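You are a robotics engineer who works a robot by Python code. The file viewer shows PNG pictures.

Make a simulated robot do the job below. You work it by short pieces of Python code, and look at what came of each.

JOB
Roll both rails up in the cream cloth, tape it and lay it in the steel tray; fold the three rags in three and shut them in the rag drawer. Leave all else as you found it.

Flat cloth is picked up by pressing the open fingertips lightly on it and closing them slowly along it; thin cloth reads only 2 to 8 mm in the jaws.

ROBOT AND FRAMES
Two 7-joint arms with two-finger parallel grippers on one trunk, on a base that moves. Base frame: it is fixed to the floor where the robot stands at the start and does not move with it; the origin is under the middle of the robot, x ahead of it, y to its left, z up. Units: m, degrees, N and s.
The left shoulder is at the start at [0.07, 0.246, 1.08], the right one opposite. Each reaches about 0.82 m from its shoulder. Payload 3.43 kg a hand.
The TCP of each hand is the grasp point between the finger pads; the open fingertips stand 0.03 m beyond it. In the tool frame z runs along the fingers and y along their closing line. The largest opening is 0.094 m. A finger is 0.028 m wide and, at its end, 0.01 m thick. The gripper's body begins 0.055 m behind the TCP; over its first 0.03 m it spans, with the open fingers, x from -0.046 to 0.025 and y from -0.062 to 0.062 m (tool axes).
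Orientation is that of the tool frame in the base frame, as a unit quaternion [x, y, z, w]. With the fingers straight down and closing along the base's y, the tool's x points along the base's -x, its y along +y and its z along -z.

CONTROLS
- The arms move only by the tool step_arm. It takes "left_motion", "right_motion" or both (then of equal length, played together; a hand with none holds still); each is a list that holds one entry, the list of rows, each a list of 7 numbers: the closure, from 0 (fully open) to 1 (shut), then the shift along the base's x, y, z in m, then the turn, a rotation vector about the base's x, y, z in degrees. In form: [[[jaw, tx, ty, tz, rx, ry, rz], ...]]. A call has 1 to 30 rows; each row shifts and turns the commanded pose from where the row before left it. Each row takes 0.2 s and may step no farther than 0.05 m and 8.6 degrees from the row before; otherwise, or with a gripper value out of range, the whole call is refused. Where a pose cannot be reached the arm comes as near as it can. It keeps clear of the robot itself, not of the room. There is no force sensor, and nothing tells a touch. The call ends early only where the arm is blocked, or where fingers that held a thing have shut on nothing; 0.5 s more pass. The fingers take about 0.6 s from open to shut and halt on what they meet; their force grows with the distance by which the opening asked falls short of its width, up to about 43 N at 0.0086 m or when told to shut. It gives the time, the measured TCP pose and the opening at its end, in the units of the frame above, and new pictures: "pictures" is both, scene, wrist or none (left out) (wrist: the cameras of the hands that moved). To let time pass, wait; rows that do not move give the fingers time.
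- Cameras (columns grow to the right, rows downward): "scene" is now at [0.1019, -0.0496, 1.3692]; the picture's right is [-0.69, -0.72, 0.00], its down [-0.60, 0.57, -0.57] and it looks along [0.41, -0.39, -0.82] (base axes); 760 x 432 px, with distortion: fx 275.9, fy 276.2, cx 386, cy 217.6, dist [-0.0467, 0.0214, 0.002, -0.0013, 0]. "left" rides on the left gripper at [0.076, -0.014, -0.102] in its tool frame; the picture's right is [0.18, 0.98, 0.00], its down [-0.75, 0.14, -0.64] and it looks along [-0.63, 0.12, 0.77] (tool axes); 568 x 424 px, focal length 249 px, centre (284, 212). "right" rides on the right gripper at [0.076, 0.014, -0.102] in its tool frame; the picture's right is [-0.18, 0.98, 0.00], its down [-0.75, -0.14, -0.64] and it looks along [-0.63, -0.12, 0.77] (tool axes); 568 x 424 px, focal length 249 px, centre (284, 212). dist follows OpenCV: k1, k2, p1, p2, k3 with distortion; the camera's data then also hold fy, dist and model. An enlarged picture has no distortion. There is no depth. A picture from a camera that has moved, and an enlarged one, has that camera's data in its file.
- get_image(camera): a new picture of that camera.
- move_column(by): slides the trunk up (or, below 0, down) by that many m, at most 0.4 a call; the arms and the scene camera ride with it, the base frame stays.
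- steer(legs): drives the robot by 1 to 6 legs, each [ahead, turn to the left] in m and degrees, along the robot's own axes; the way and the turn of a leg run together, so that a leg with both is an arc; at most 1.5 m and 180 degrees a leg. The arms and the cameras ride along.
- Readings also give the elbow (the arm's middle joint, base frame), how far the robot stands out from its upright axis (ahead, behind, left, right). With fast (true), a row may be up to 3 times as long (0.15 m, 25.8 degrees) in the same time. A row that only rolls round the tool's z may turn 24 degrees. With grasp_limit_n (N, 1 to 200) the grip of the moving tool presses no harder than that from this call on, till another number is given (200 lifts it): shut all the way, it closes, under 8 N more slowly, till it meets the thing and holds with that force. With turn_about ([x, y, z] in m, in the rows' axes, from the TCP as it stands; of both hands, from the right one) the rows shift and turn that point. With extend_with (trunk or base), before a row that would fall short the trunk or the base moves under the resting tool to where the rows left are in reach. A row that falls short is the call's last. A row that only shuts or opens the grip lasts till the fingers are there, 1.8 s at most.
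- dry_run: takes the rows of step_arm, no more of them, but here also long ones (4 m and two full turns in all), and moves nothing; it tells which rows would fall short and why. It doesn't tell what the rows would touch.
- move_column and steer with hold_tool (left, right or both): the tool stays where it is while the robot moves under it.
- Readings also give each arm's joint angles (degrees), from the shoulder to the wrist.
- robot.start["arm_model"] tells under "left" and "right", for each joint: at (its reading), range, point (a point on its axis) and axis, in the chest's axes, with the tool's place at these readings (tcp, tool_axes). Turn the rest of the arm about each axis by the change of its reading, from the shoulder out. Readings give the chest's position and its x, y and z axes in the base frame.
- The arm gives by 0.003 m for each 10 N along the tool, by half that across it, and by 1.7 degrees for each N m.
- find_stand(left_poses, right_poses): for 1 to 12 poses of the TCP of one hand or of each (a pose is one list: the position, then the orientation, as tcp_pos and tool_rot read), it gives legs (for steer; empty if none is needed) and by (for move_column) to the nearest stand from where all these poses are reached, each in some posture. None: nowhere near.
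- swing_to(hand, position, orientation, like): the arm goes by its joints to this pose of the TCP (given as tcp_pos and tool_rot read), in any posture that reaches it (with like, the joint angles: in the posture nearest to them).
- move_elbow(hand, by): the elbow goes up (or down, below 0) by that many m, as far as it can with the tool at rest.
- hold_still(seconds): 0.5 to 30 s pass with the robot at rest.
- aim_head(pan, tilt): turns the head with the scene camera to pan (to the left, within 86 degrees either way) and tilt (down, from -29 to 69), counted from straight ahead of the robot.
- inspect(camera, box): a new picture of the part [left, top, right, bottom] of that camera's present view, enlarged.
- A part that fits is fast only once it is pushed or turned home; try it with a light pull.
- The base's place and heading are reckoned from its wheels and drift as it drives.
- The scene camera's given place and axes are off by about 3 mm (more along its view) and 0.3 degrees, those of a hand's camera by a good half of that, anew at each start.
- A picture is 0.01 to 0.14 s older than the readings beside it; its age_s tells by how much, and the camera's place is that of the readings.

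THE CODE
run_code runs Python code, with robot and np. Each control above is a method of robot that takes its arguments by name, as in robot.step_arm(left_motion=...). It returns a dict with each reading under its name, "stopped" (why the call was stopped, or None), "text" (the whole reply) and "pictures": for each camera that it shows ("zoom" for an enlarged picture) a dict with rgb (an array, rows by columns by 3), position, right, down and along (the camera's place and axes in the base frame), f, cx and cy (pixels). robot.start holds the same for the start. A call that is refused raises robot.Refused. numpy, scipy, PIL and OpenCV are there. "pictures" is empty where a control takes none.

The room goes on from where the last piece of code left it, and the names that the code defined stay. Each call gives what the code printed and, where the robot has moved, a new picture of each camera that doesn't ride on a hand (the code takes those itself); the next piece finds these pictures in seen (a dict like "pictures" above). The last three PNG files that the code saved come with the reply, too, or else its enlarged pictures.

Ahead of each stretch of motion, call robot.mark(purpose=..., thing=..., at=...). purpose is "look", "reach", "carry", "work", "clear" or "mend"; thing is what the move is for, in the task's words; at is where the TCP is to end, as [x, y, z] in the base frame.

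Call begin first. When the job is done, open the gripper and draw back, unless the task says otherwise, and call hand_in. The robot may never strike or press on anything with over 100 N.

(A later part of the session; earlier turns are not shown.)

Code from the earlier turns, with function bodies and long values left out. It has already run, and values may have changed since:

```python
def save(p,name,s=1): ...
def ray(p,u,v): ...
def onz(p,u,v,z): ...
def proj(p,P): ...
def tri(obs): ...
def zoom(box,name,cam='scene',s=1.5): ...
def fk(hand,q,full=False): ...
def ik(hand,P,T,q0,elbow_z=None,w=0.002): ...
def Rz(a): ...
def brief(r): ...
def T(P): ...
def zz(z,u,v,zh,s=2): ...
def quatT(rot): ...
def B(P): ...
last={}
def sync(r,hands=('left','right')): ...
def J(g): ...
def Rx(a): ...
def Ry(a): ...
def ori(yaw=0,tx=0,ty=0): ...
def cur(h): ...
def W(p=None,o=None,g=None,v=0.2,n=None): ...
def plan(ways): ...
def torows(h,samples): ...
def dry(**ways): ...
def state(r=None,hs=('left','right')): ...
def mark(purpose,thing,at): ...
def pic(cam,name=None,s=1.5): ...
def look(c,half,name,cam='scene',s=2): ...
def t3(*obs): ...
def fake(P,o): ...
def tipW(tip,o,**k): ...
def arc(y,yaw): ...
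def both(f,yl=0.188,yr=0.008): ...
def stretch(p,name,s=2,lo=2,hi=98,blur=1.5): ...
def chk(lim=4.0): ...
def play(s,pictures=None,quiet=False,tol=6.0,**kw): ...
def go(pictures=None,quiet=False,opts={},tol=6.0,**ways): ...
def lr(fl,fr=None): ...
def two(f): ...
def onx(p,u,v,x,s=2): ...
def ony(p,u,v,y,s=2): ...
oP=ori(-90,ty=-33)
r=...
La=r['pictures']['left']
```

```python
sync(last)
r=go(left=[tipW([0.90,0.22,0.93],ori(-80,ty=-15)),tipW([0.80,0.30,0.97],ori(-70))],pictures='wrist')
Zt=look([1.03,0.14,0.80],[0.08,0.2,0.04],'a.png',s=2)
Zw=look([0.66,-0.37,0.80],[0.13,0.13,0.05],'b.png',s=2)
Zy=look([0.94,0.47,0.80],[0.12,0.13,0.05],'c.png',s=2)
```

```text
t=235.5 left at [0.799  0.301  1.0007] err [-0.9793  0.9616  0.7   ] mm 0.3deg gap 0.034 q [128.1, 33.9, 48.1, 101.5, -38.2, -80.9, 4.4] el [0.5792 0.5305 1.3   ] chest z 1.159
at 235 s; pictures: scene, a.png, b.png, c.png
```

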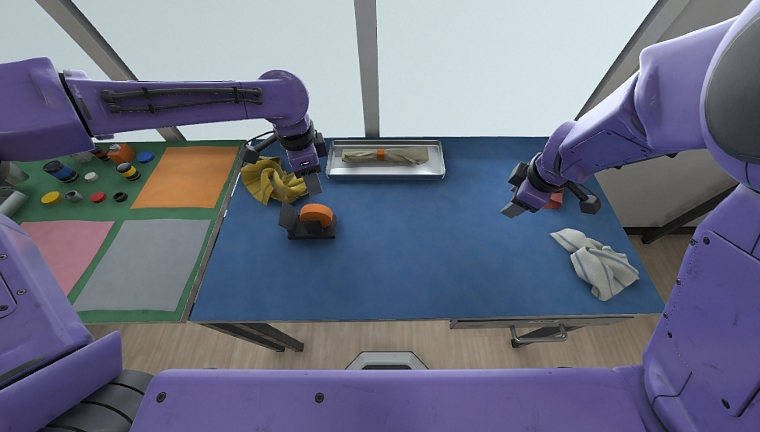

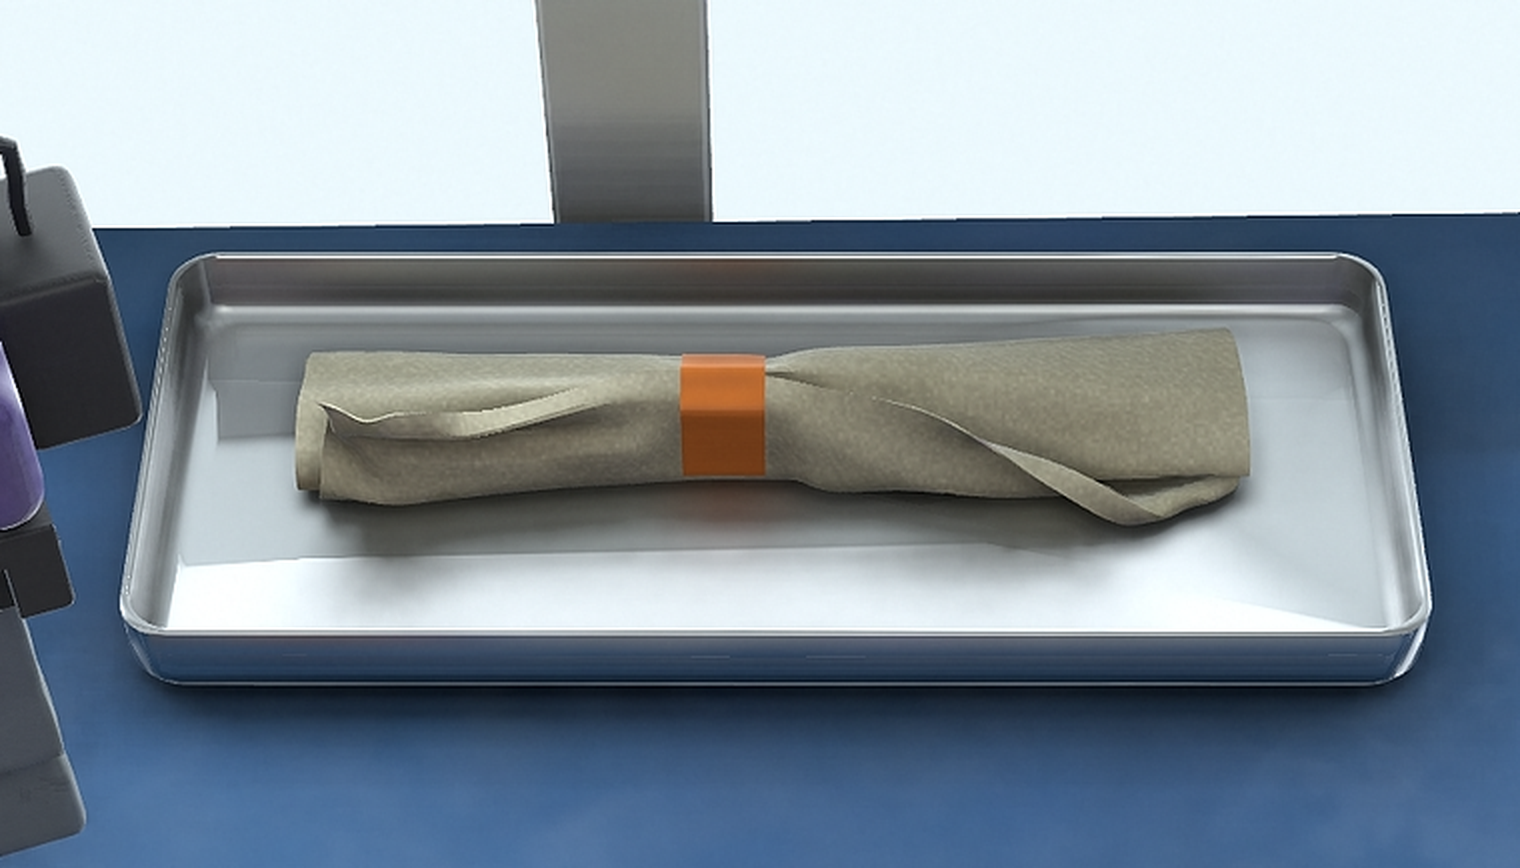

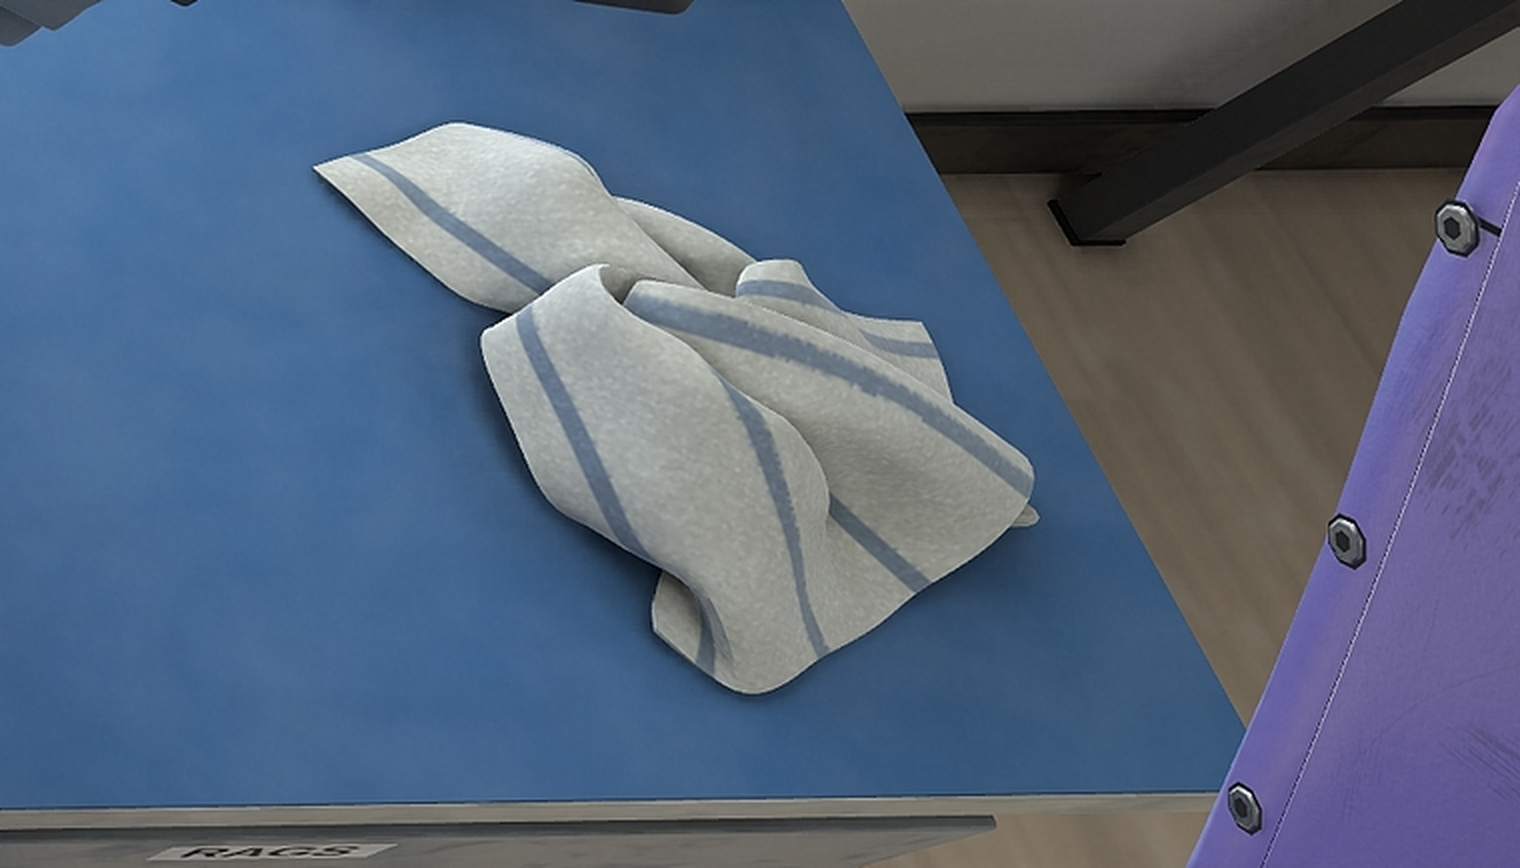

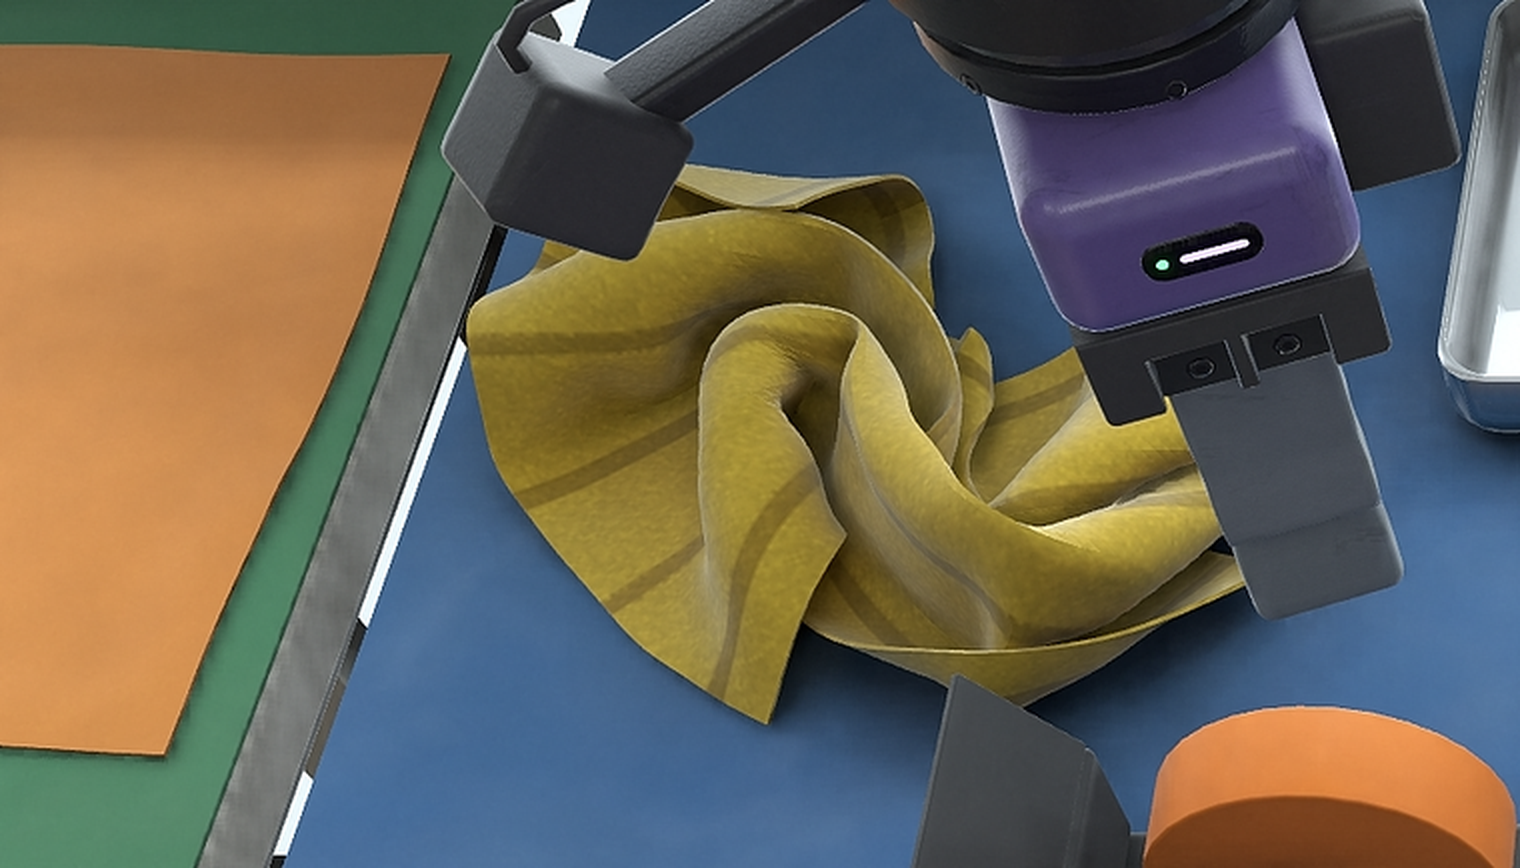

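```python
print('P1',zz(Zy,768,722,0.802),'along stripe edge',zz(Zy,805,622,0.804),'other edge',zz(Zy,640,643,0.802),zz(Zy,515,495,0.802))
print('white',[zz(Zw,u,v,0.802) for u,v in((315,168),(653,628),(921,322),(1035,520))])
mark('reach','yellow rag, corner',[0.875,0.50,0.83])
wl=[tipW([0.84,0.42,0.97],ori(-50),g=0.03),tipW([0.875,0.50,0.90],ori(-30)),tipW([0.878,0.503,0.87],ori(-30),v=0.1)]
dry(left=wl)
r=go(left=wl,pictures='wrist')
La=r['pictures']['left'];save(La,'a.png',2)
Zy=look([0.94,0.47,0.80],[0.12,0.13,0.05],'c.png',s=2)
```

```text
P1 [0.8612 0.4786 0.802 ] along stripe edge [0.891  0.4749 0.804 ] other edge [0.8863 0.5169 0.802 ] [0.9353 0.5616 0.802 ]
white [array([ 0.7575, -0.3023,  0.802 ]), array([ 0.5975, -0.3524,  0.802 ]), array([ 0.6975, -0.4832,  0.802 ]), array([ 0.6298, -0.4862,  0.802 ])]
dry 9 rows: every row is in reach
t=237.9 left at [0.8773 0.5043 0.9002] err [-0.7185  1.3291  0.2   ] mm 0.3deg gap 0.0311 q [115.2, 43.3, 36.7, 76.4, -40.2, -73.2, 8.3] el [0.5806 0.5738 1.233 ] chest z 1.1594
at 238 s; pictures: scene, a.png, c.png
```

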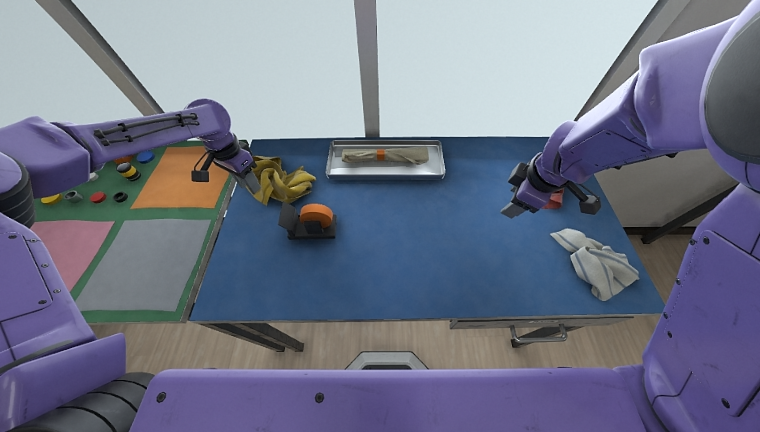

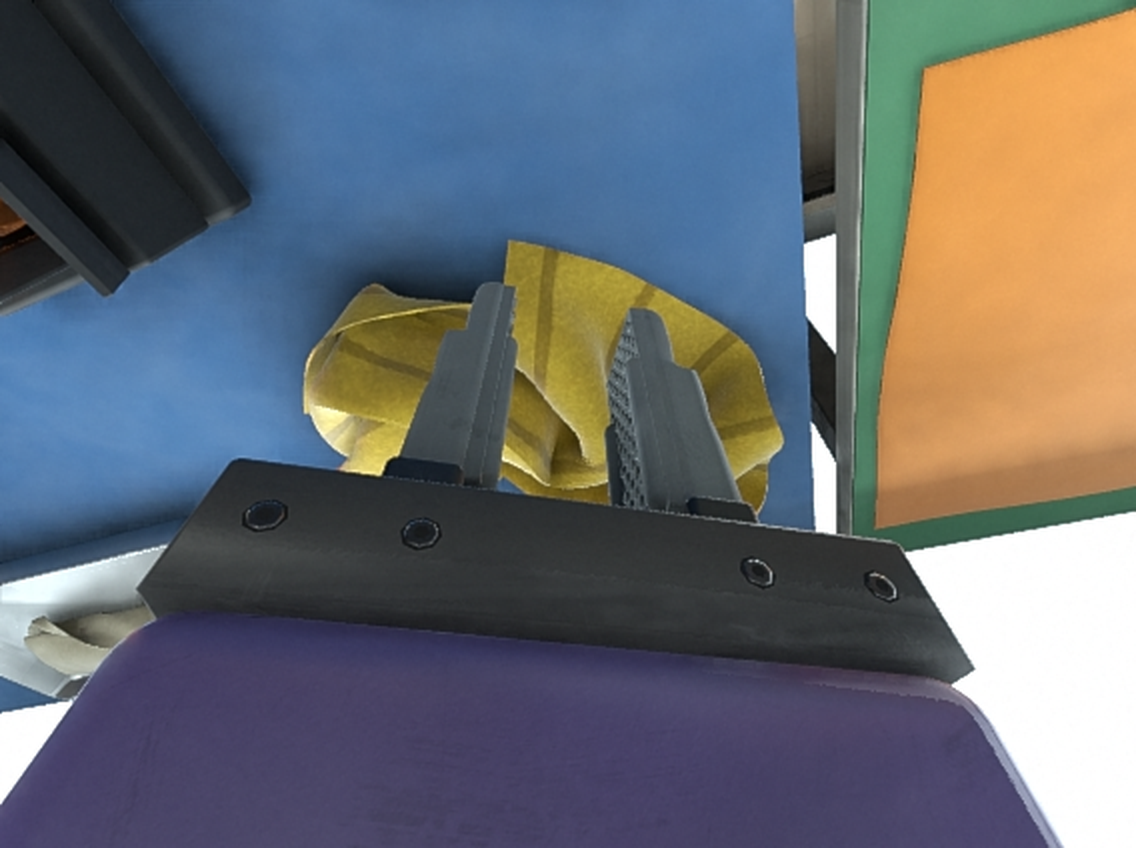

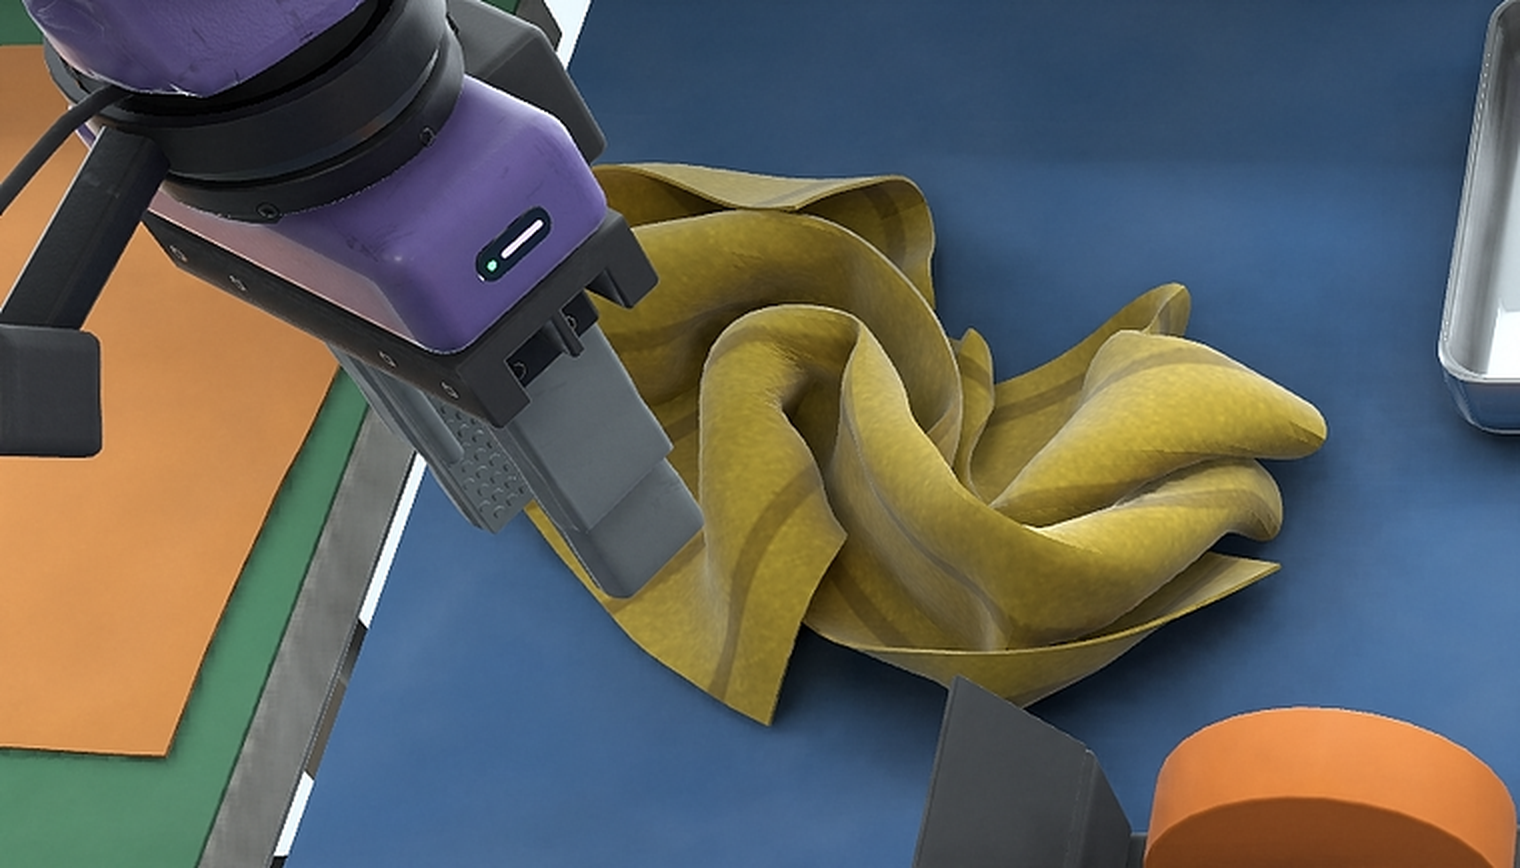

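```python
import inspect as _i
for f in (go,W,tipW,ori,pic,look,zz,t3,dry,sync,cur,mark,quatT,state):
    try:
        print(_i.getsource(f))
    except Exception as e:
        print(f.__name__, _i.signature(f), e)
S=pic('scene','s0.png',s=2)
La=pic('left','la.png',s=2)
print(cur('left'),cur('right'))
```

```text
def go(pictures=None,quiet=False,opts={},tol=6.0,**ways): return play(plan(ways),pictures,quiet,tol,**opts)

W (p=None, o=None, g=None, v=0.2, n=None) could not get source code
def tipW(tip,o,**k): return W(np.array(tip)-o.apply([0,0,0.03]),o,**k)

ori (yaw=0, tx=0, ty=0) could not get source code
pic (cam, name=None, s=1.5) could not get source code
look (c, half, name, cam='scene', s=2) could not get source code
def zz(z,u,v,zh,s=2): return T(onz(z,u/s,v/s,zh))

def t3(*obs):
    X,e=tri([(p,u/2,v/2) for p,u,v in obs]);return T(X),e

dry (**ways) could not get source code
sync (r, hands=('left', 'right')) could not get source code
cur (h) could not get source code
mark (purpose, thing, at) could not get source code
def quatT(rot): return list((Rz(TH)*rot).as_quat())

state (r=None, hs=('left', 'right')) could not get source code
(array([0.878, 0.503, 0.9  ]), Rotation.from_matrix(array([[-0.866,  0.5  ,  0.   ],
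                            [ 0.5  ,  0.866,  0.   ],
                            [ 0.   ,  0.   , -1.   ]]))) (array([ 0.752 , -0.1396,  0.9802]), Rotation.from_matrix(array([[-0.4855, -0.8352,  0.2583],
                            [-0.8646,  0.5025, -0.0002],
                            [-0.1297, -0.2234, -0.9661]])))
at 238 s; pictures: s0.png, la.png
```

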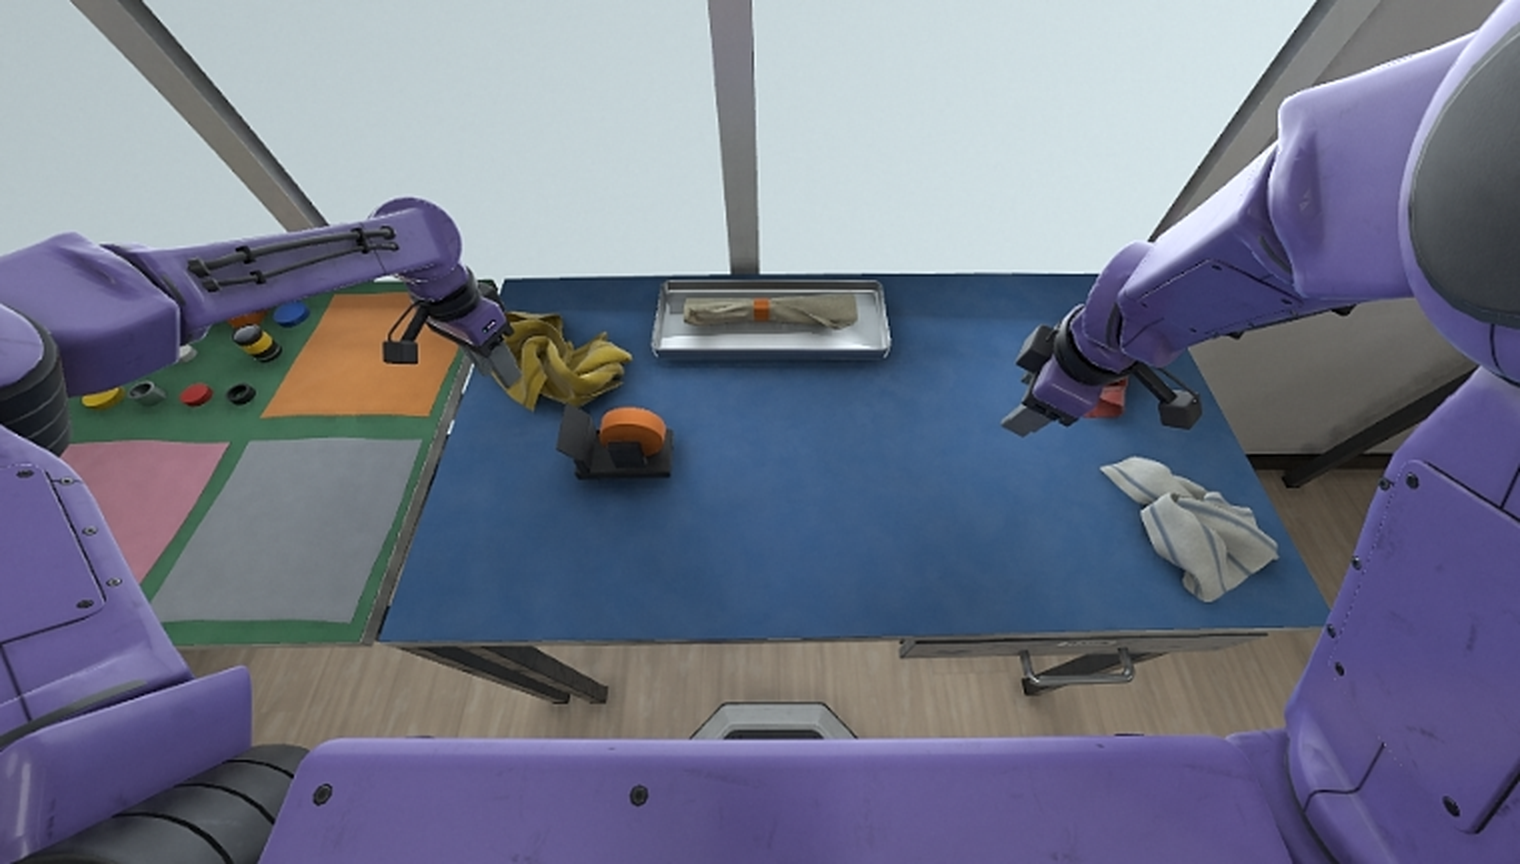

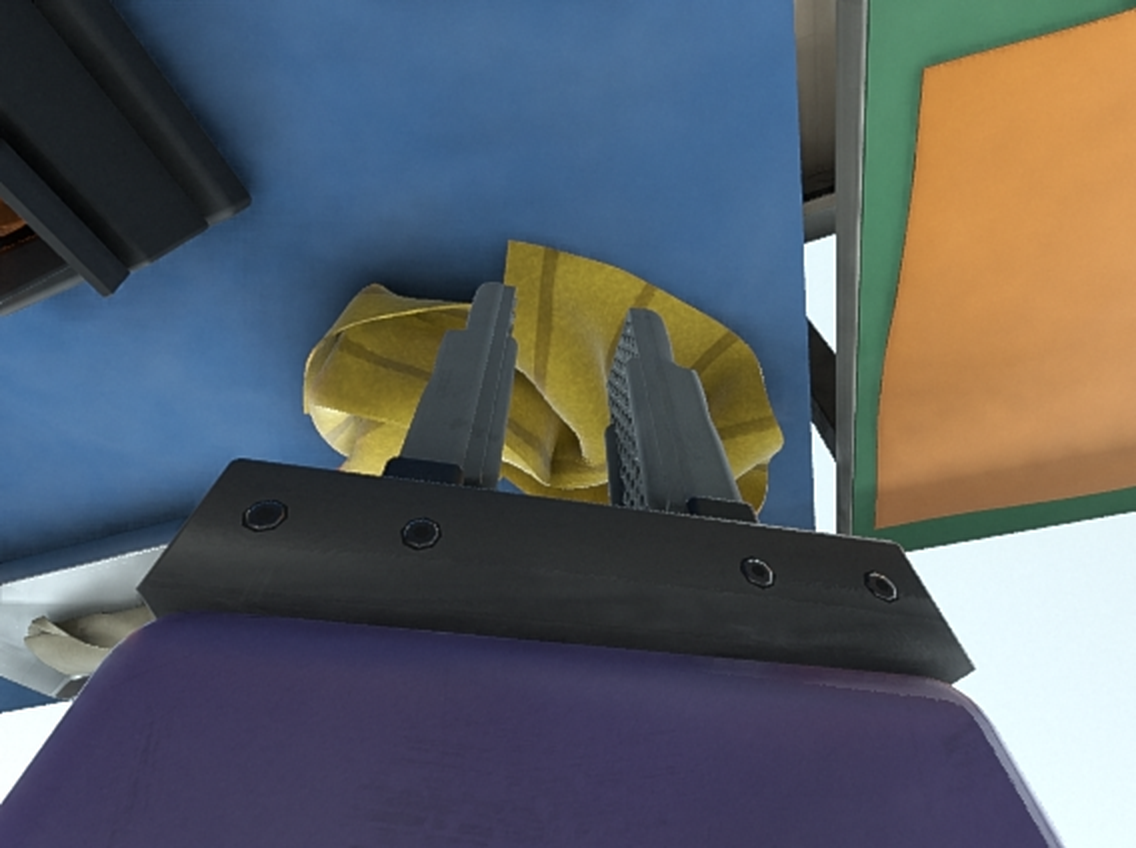

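```python
o=ori(-30)
print(dry(left=[tipW([0.880,0.497,0.80],o),tipW([0.875,0.495,1.0],ori(-30,ty=-15)),tipW([0.87,0.42,1.2],ori(-40,ty=-45)),tipW([0.86,0.26,1.22],ori(-60,ty=-45)),tipW([0.78,0.15,1.22],ori(-60,ty=-45))]))
mark('reach','yellow rag, corner',[0.880,0.497,0.83])
r=go(left=[tipW([0.880,0.497,0.815],o,g=0.031,v=0.15),tipW([0.880,0.497,0.7995],o,v=0.05)],pictures='wrist')
save(r['pictures']['left'],'la.png',2)
```

```text
dry 22 rows: every row is in reach
None
t=239.1 left at [0.8795 0.4977 0.8322] err [-0.4807  0.6934  2.7   ] mm 0.5deg gap 0.0311 q [105.8, 39.3, 36.3, 71.4, -41.9, -64.3, 4.6] el [0.6011 0.5581 1.2   ] chest z 1.1595
at 239 s; pictures: scene, la.png
```

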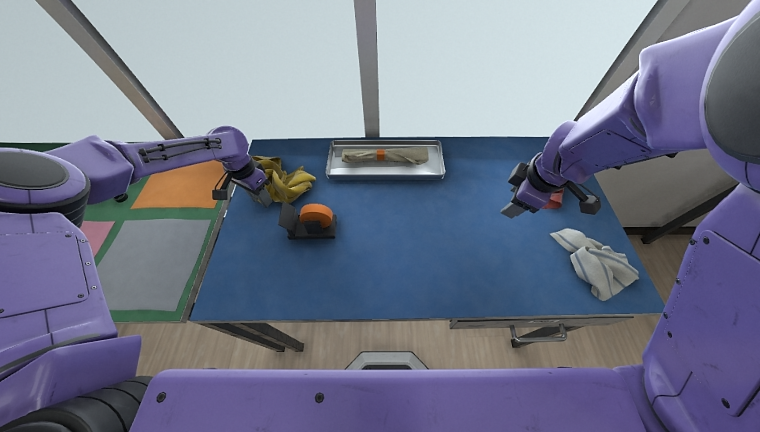

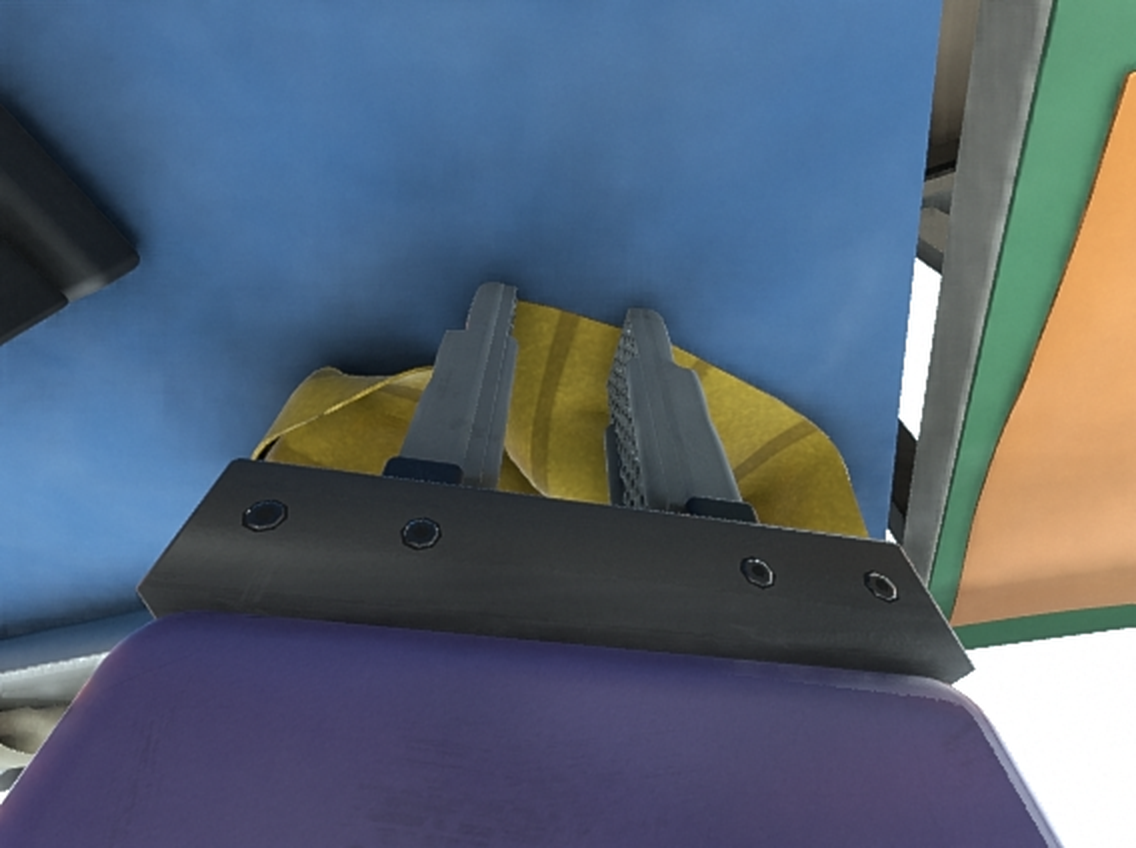

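```python
mark('work','yellow rag, corner',[0.885,0.506,0.83])
r=go(left=[tipW([0.885,0.506,0.7995],o,g=0.0,n=5),tipW([0.885,0.506,0.800],o,g=0.0,n=2)],pictures='wrist',opts=dict(grasp_limit_n=30))
save(r['pictures']['left'],'la.png',2)
mark('carry','yellow rag',[0.86,0.48,1.0])
r=go(left=[tipW([0.88,0.50,0.84],o,v=0.1),tipW([0.875,0.49,0.98],ori(-30,ty=-15),v=0.2)],pictures='wrist')
save(r['pictures']['left'],'lb.png',2)
z=look([0.9,0.45,0.9],[0.1,0.15,0.12],'z1.png')
```

```text
t=241.2 left at [0.8851 0.5064 0.8323] err [0.1153 0.4104 2.3   ] mm 0.3deg gap 0.0021 q [104.2, 39.8, 38.3, 68.8, -42.1, -66.0, 3.6] el [0.6008 0.5591 1.194 ] chest z 1.1595
t=243.2 left at [0.8663 0.4907 1.0096] err [-0.9551  0.7179  0.6222] mm 0.2deg gap 0.0021 q [136.7, 53.1, 33.5, 96.0, -52.9, -69.9, 18.7] el [0.5151 0.6103 1.279 ] chest z 1.1602
at 244 s; pictures: scene, la.png, lb.png, z1.png
```

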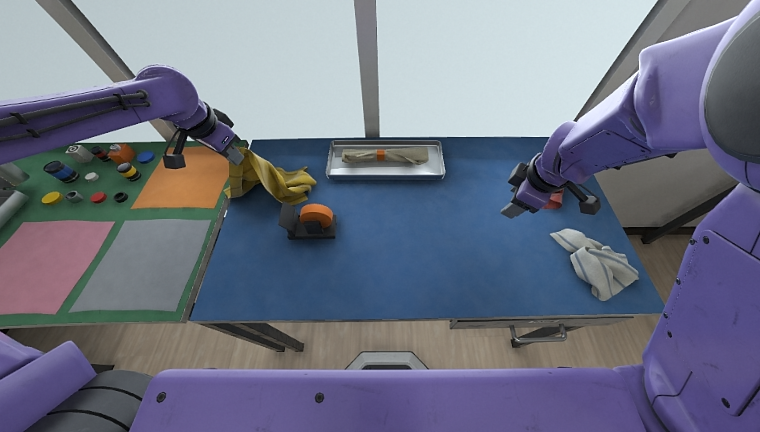

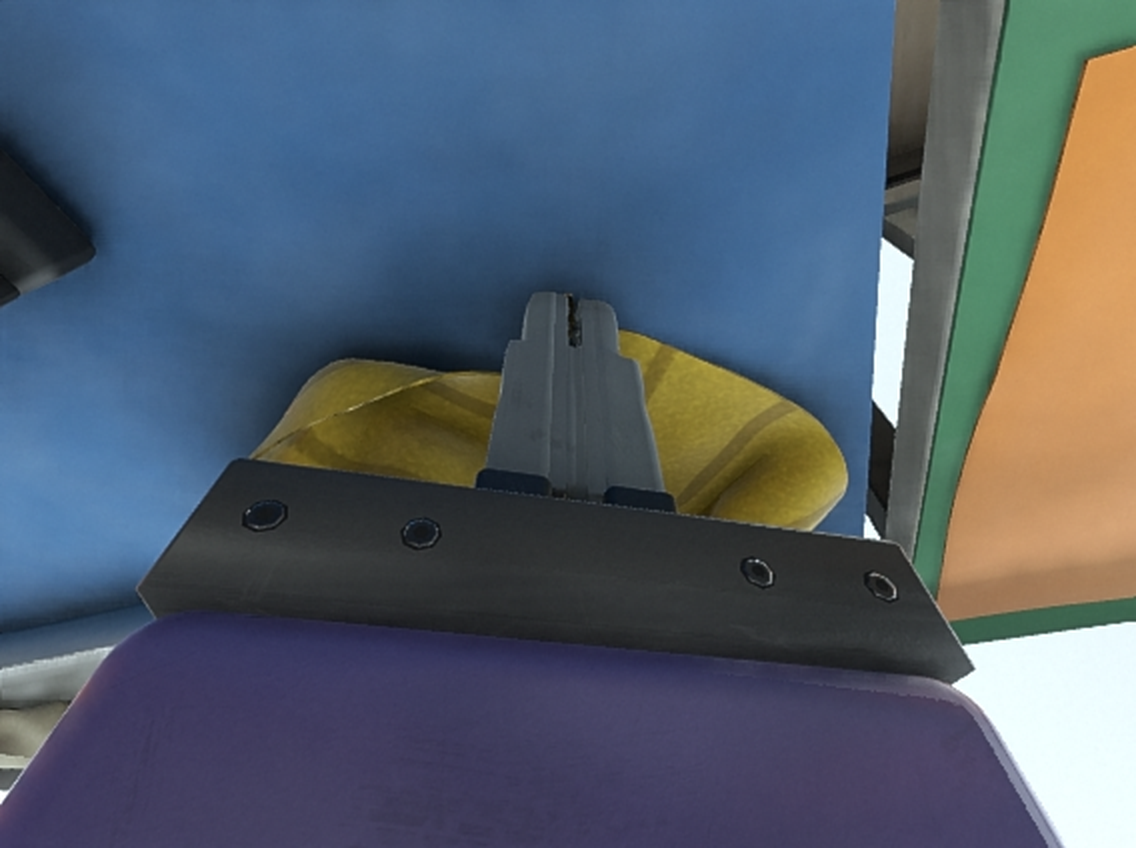

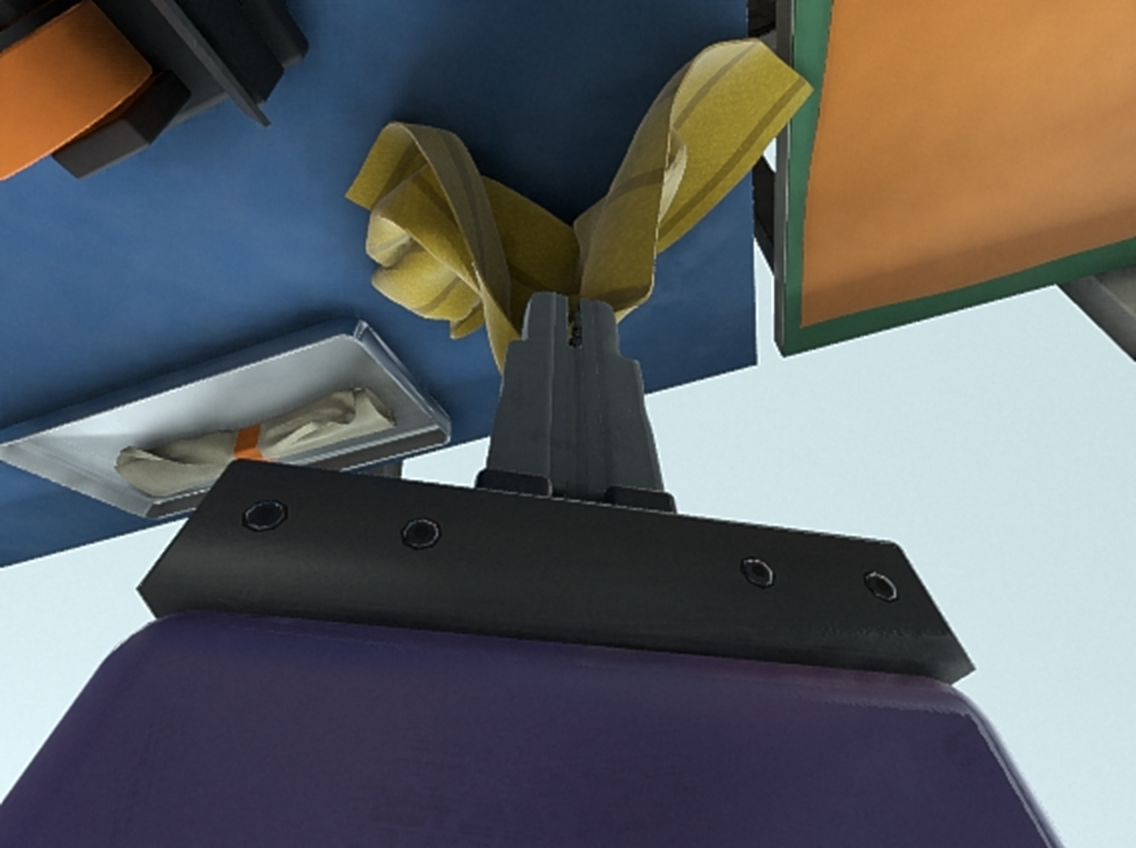

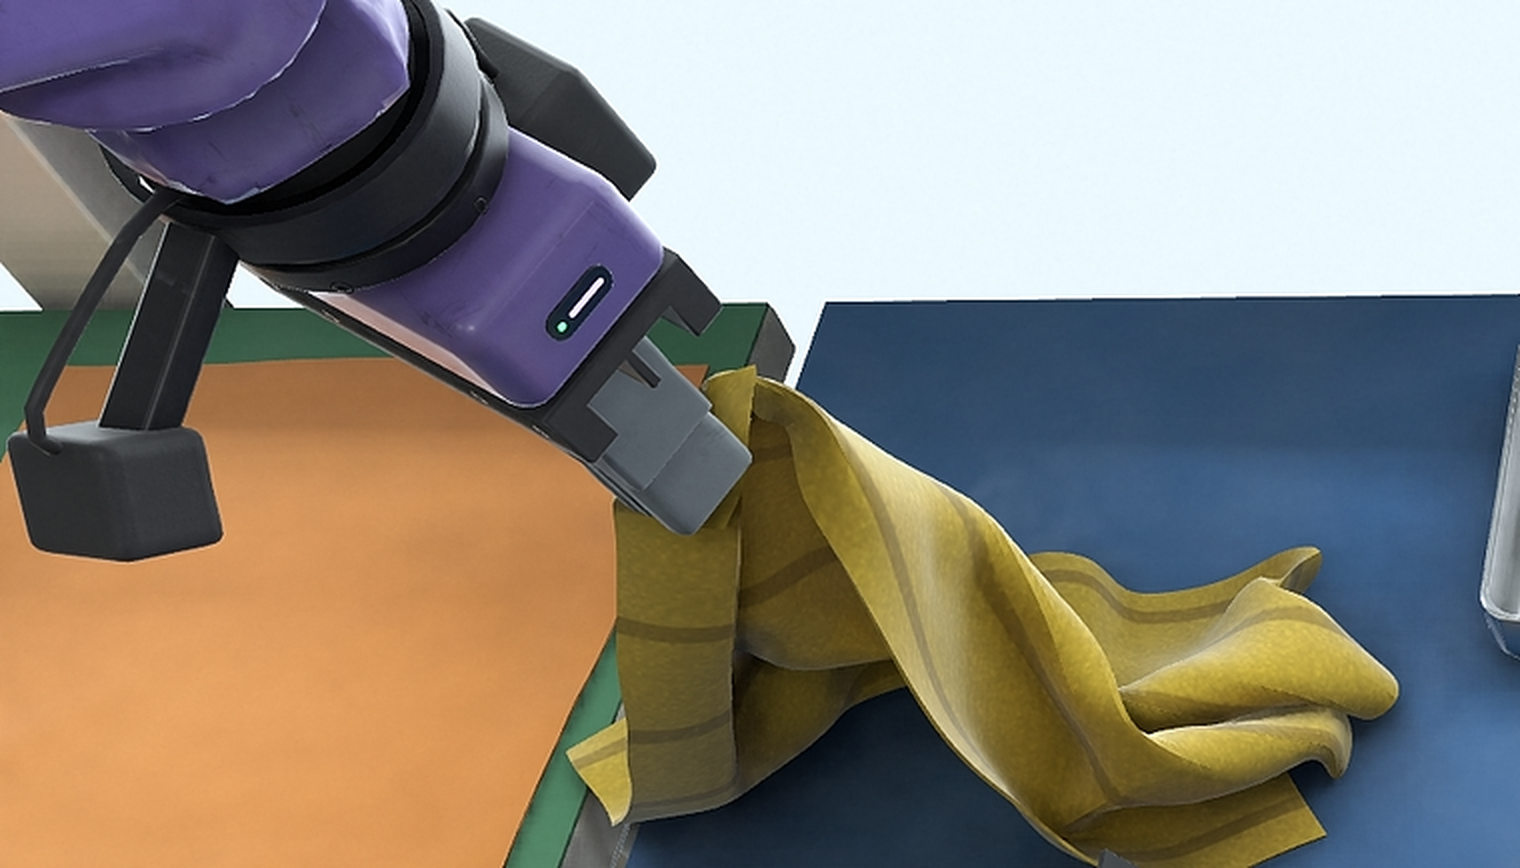

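```python
mark('carry','yellow rag',[0.78,0.17,1.23])
ways=[tipW([0.875,0.45,1.14],ori(-35,ty=-30),v=0.25),tipW([0.875,0.38,1.22],ori(-45,ty=-40),v=0.25),tipW([0.86,0.25,1.23],ori(-60,ty=-40),v=0.25),tipW([0.79,0.17,1.21],ori(-70,ty=-35),v=0.2)]
print(dry(left=ways))
r=go(left=ways,pictures='wrist')
save(r['pictures']['left'],'lb.png',2)
z=look([0.8,0.15,1.0],[0.1,0.2,0.22],'z1.png')
```

```text
dry 13 rows: every row is in reach
None
t=246.8 left at [0.7719 0.1699 1.2353] err [-0.9379 -0.108   0.7254] mm 0.4deg gap 0.0021 q [154.5, 20.1, 62.0, 103.0, -41.5, -82.4, 25.8] el [0.5013 0.4638 1.407 ] chest z 1.1594
at 247 s; pictures: scene, lb.png, z1.png
```

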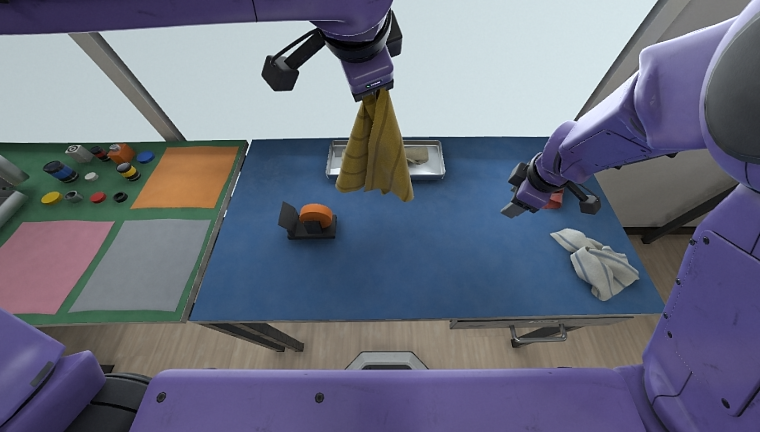

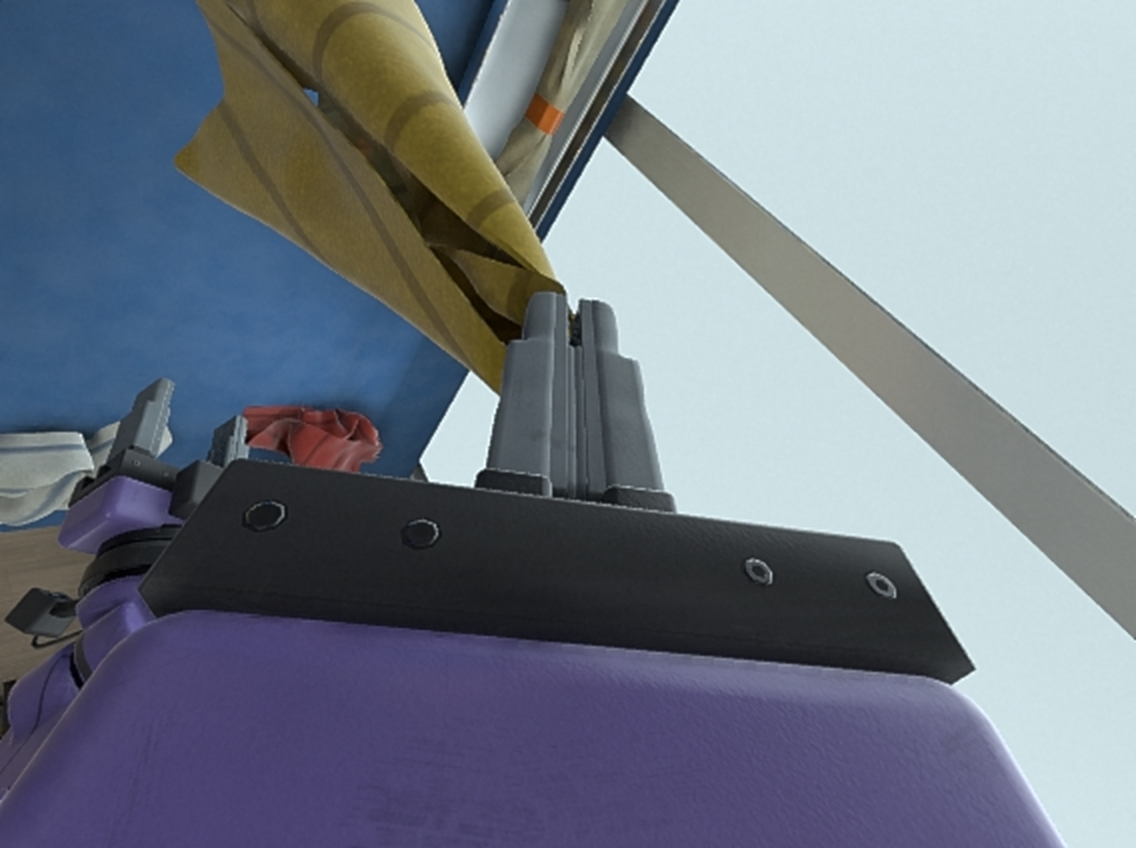

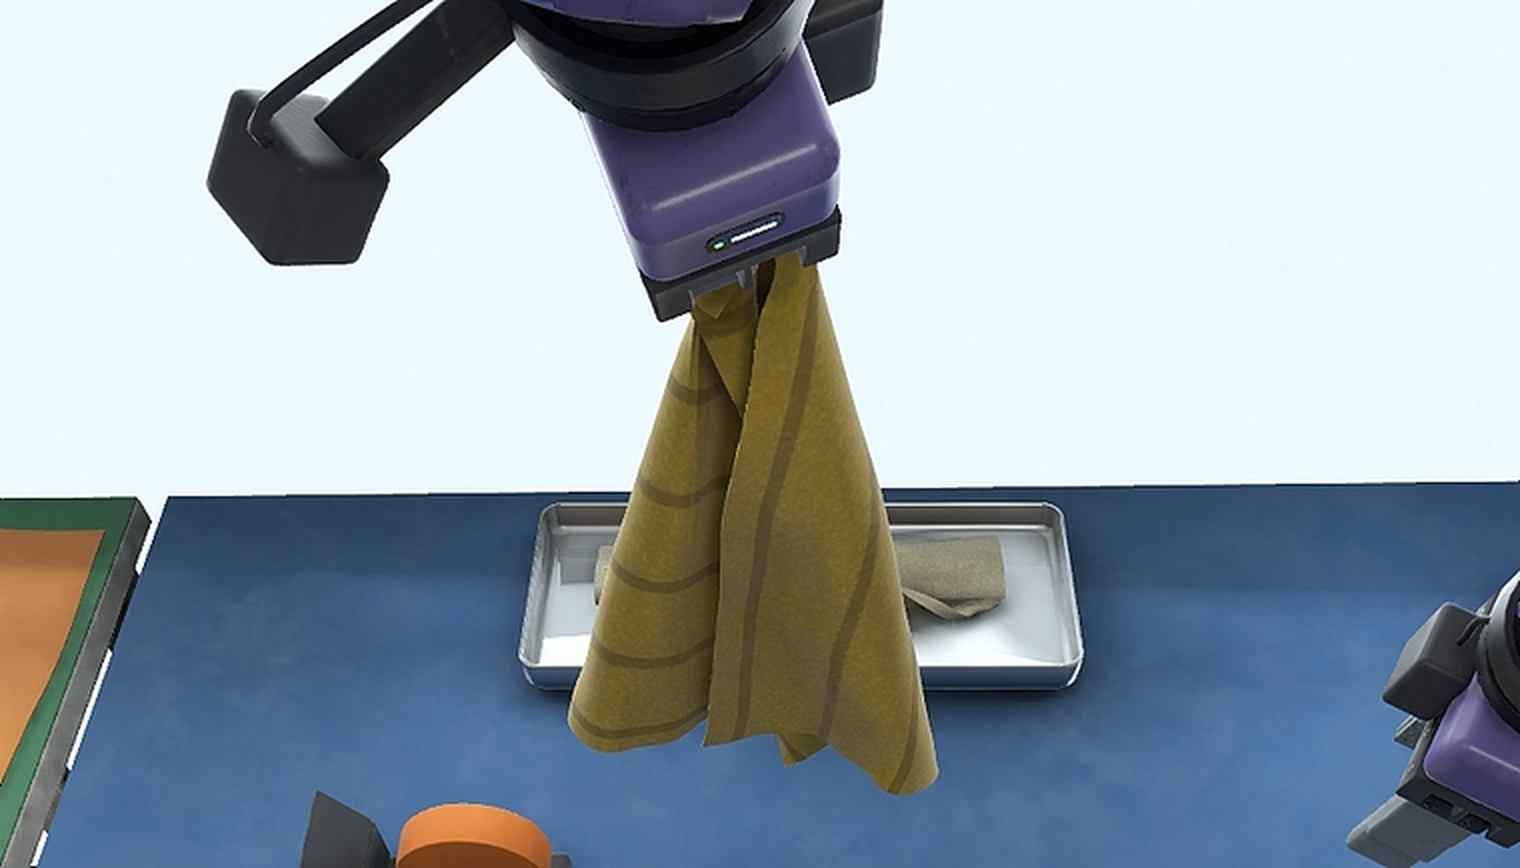

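```python
Lb=r['pictures']['left']
X,e=t3((z,703,745),(Lb,176,163));print(X,e, np.linalg.norm(X-[0.79,0.17,1.21]))
print('scene cam',T(z['position']))
Rb=pic('right','rb.png',s=2)
z2=look([0.78,0.17,1.0],[0.05,0.13,0.08],'z2.png')
```

```text
[0.6935 0.1604 1.1052] [0.0205, 0.0205] 0.14276896292158162
scene cam [0.4125 0.1433 1.4459]
at 251 s; pictures: rb.png, z2.png
```

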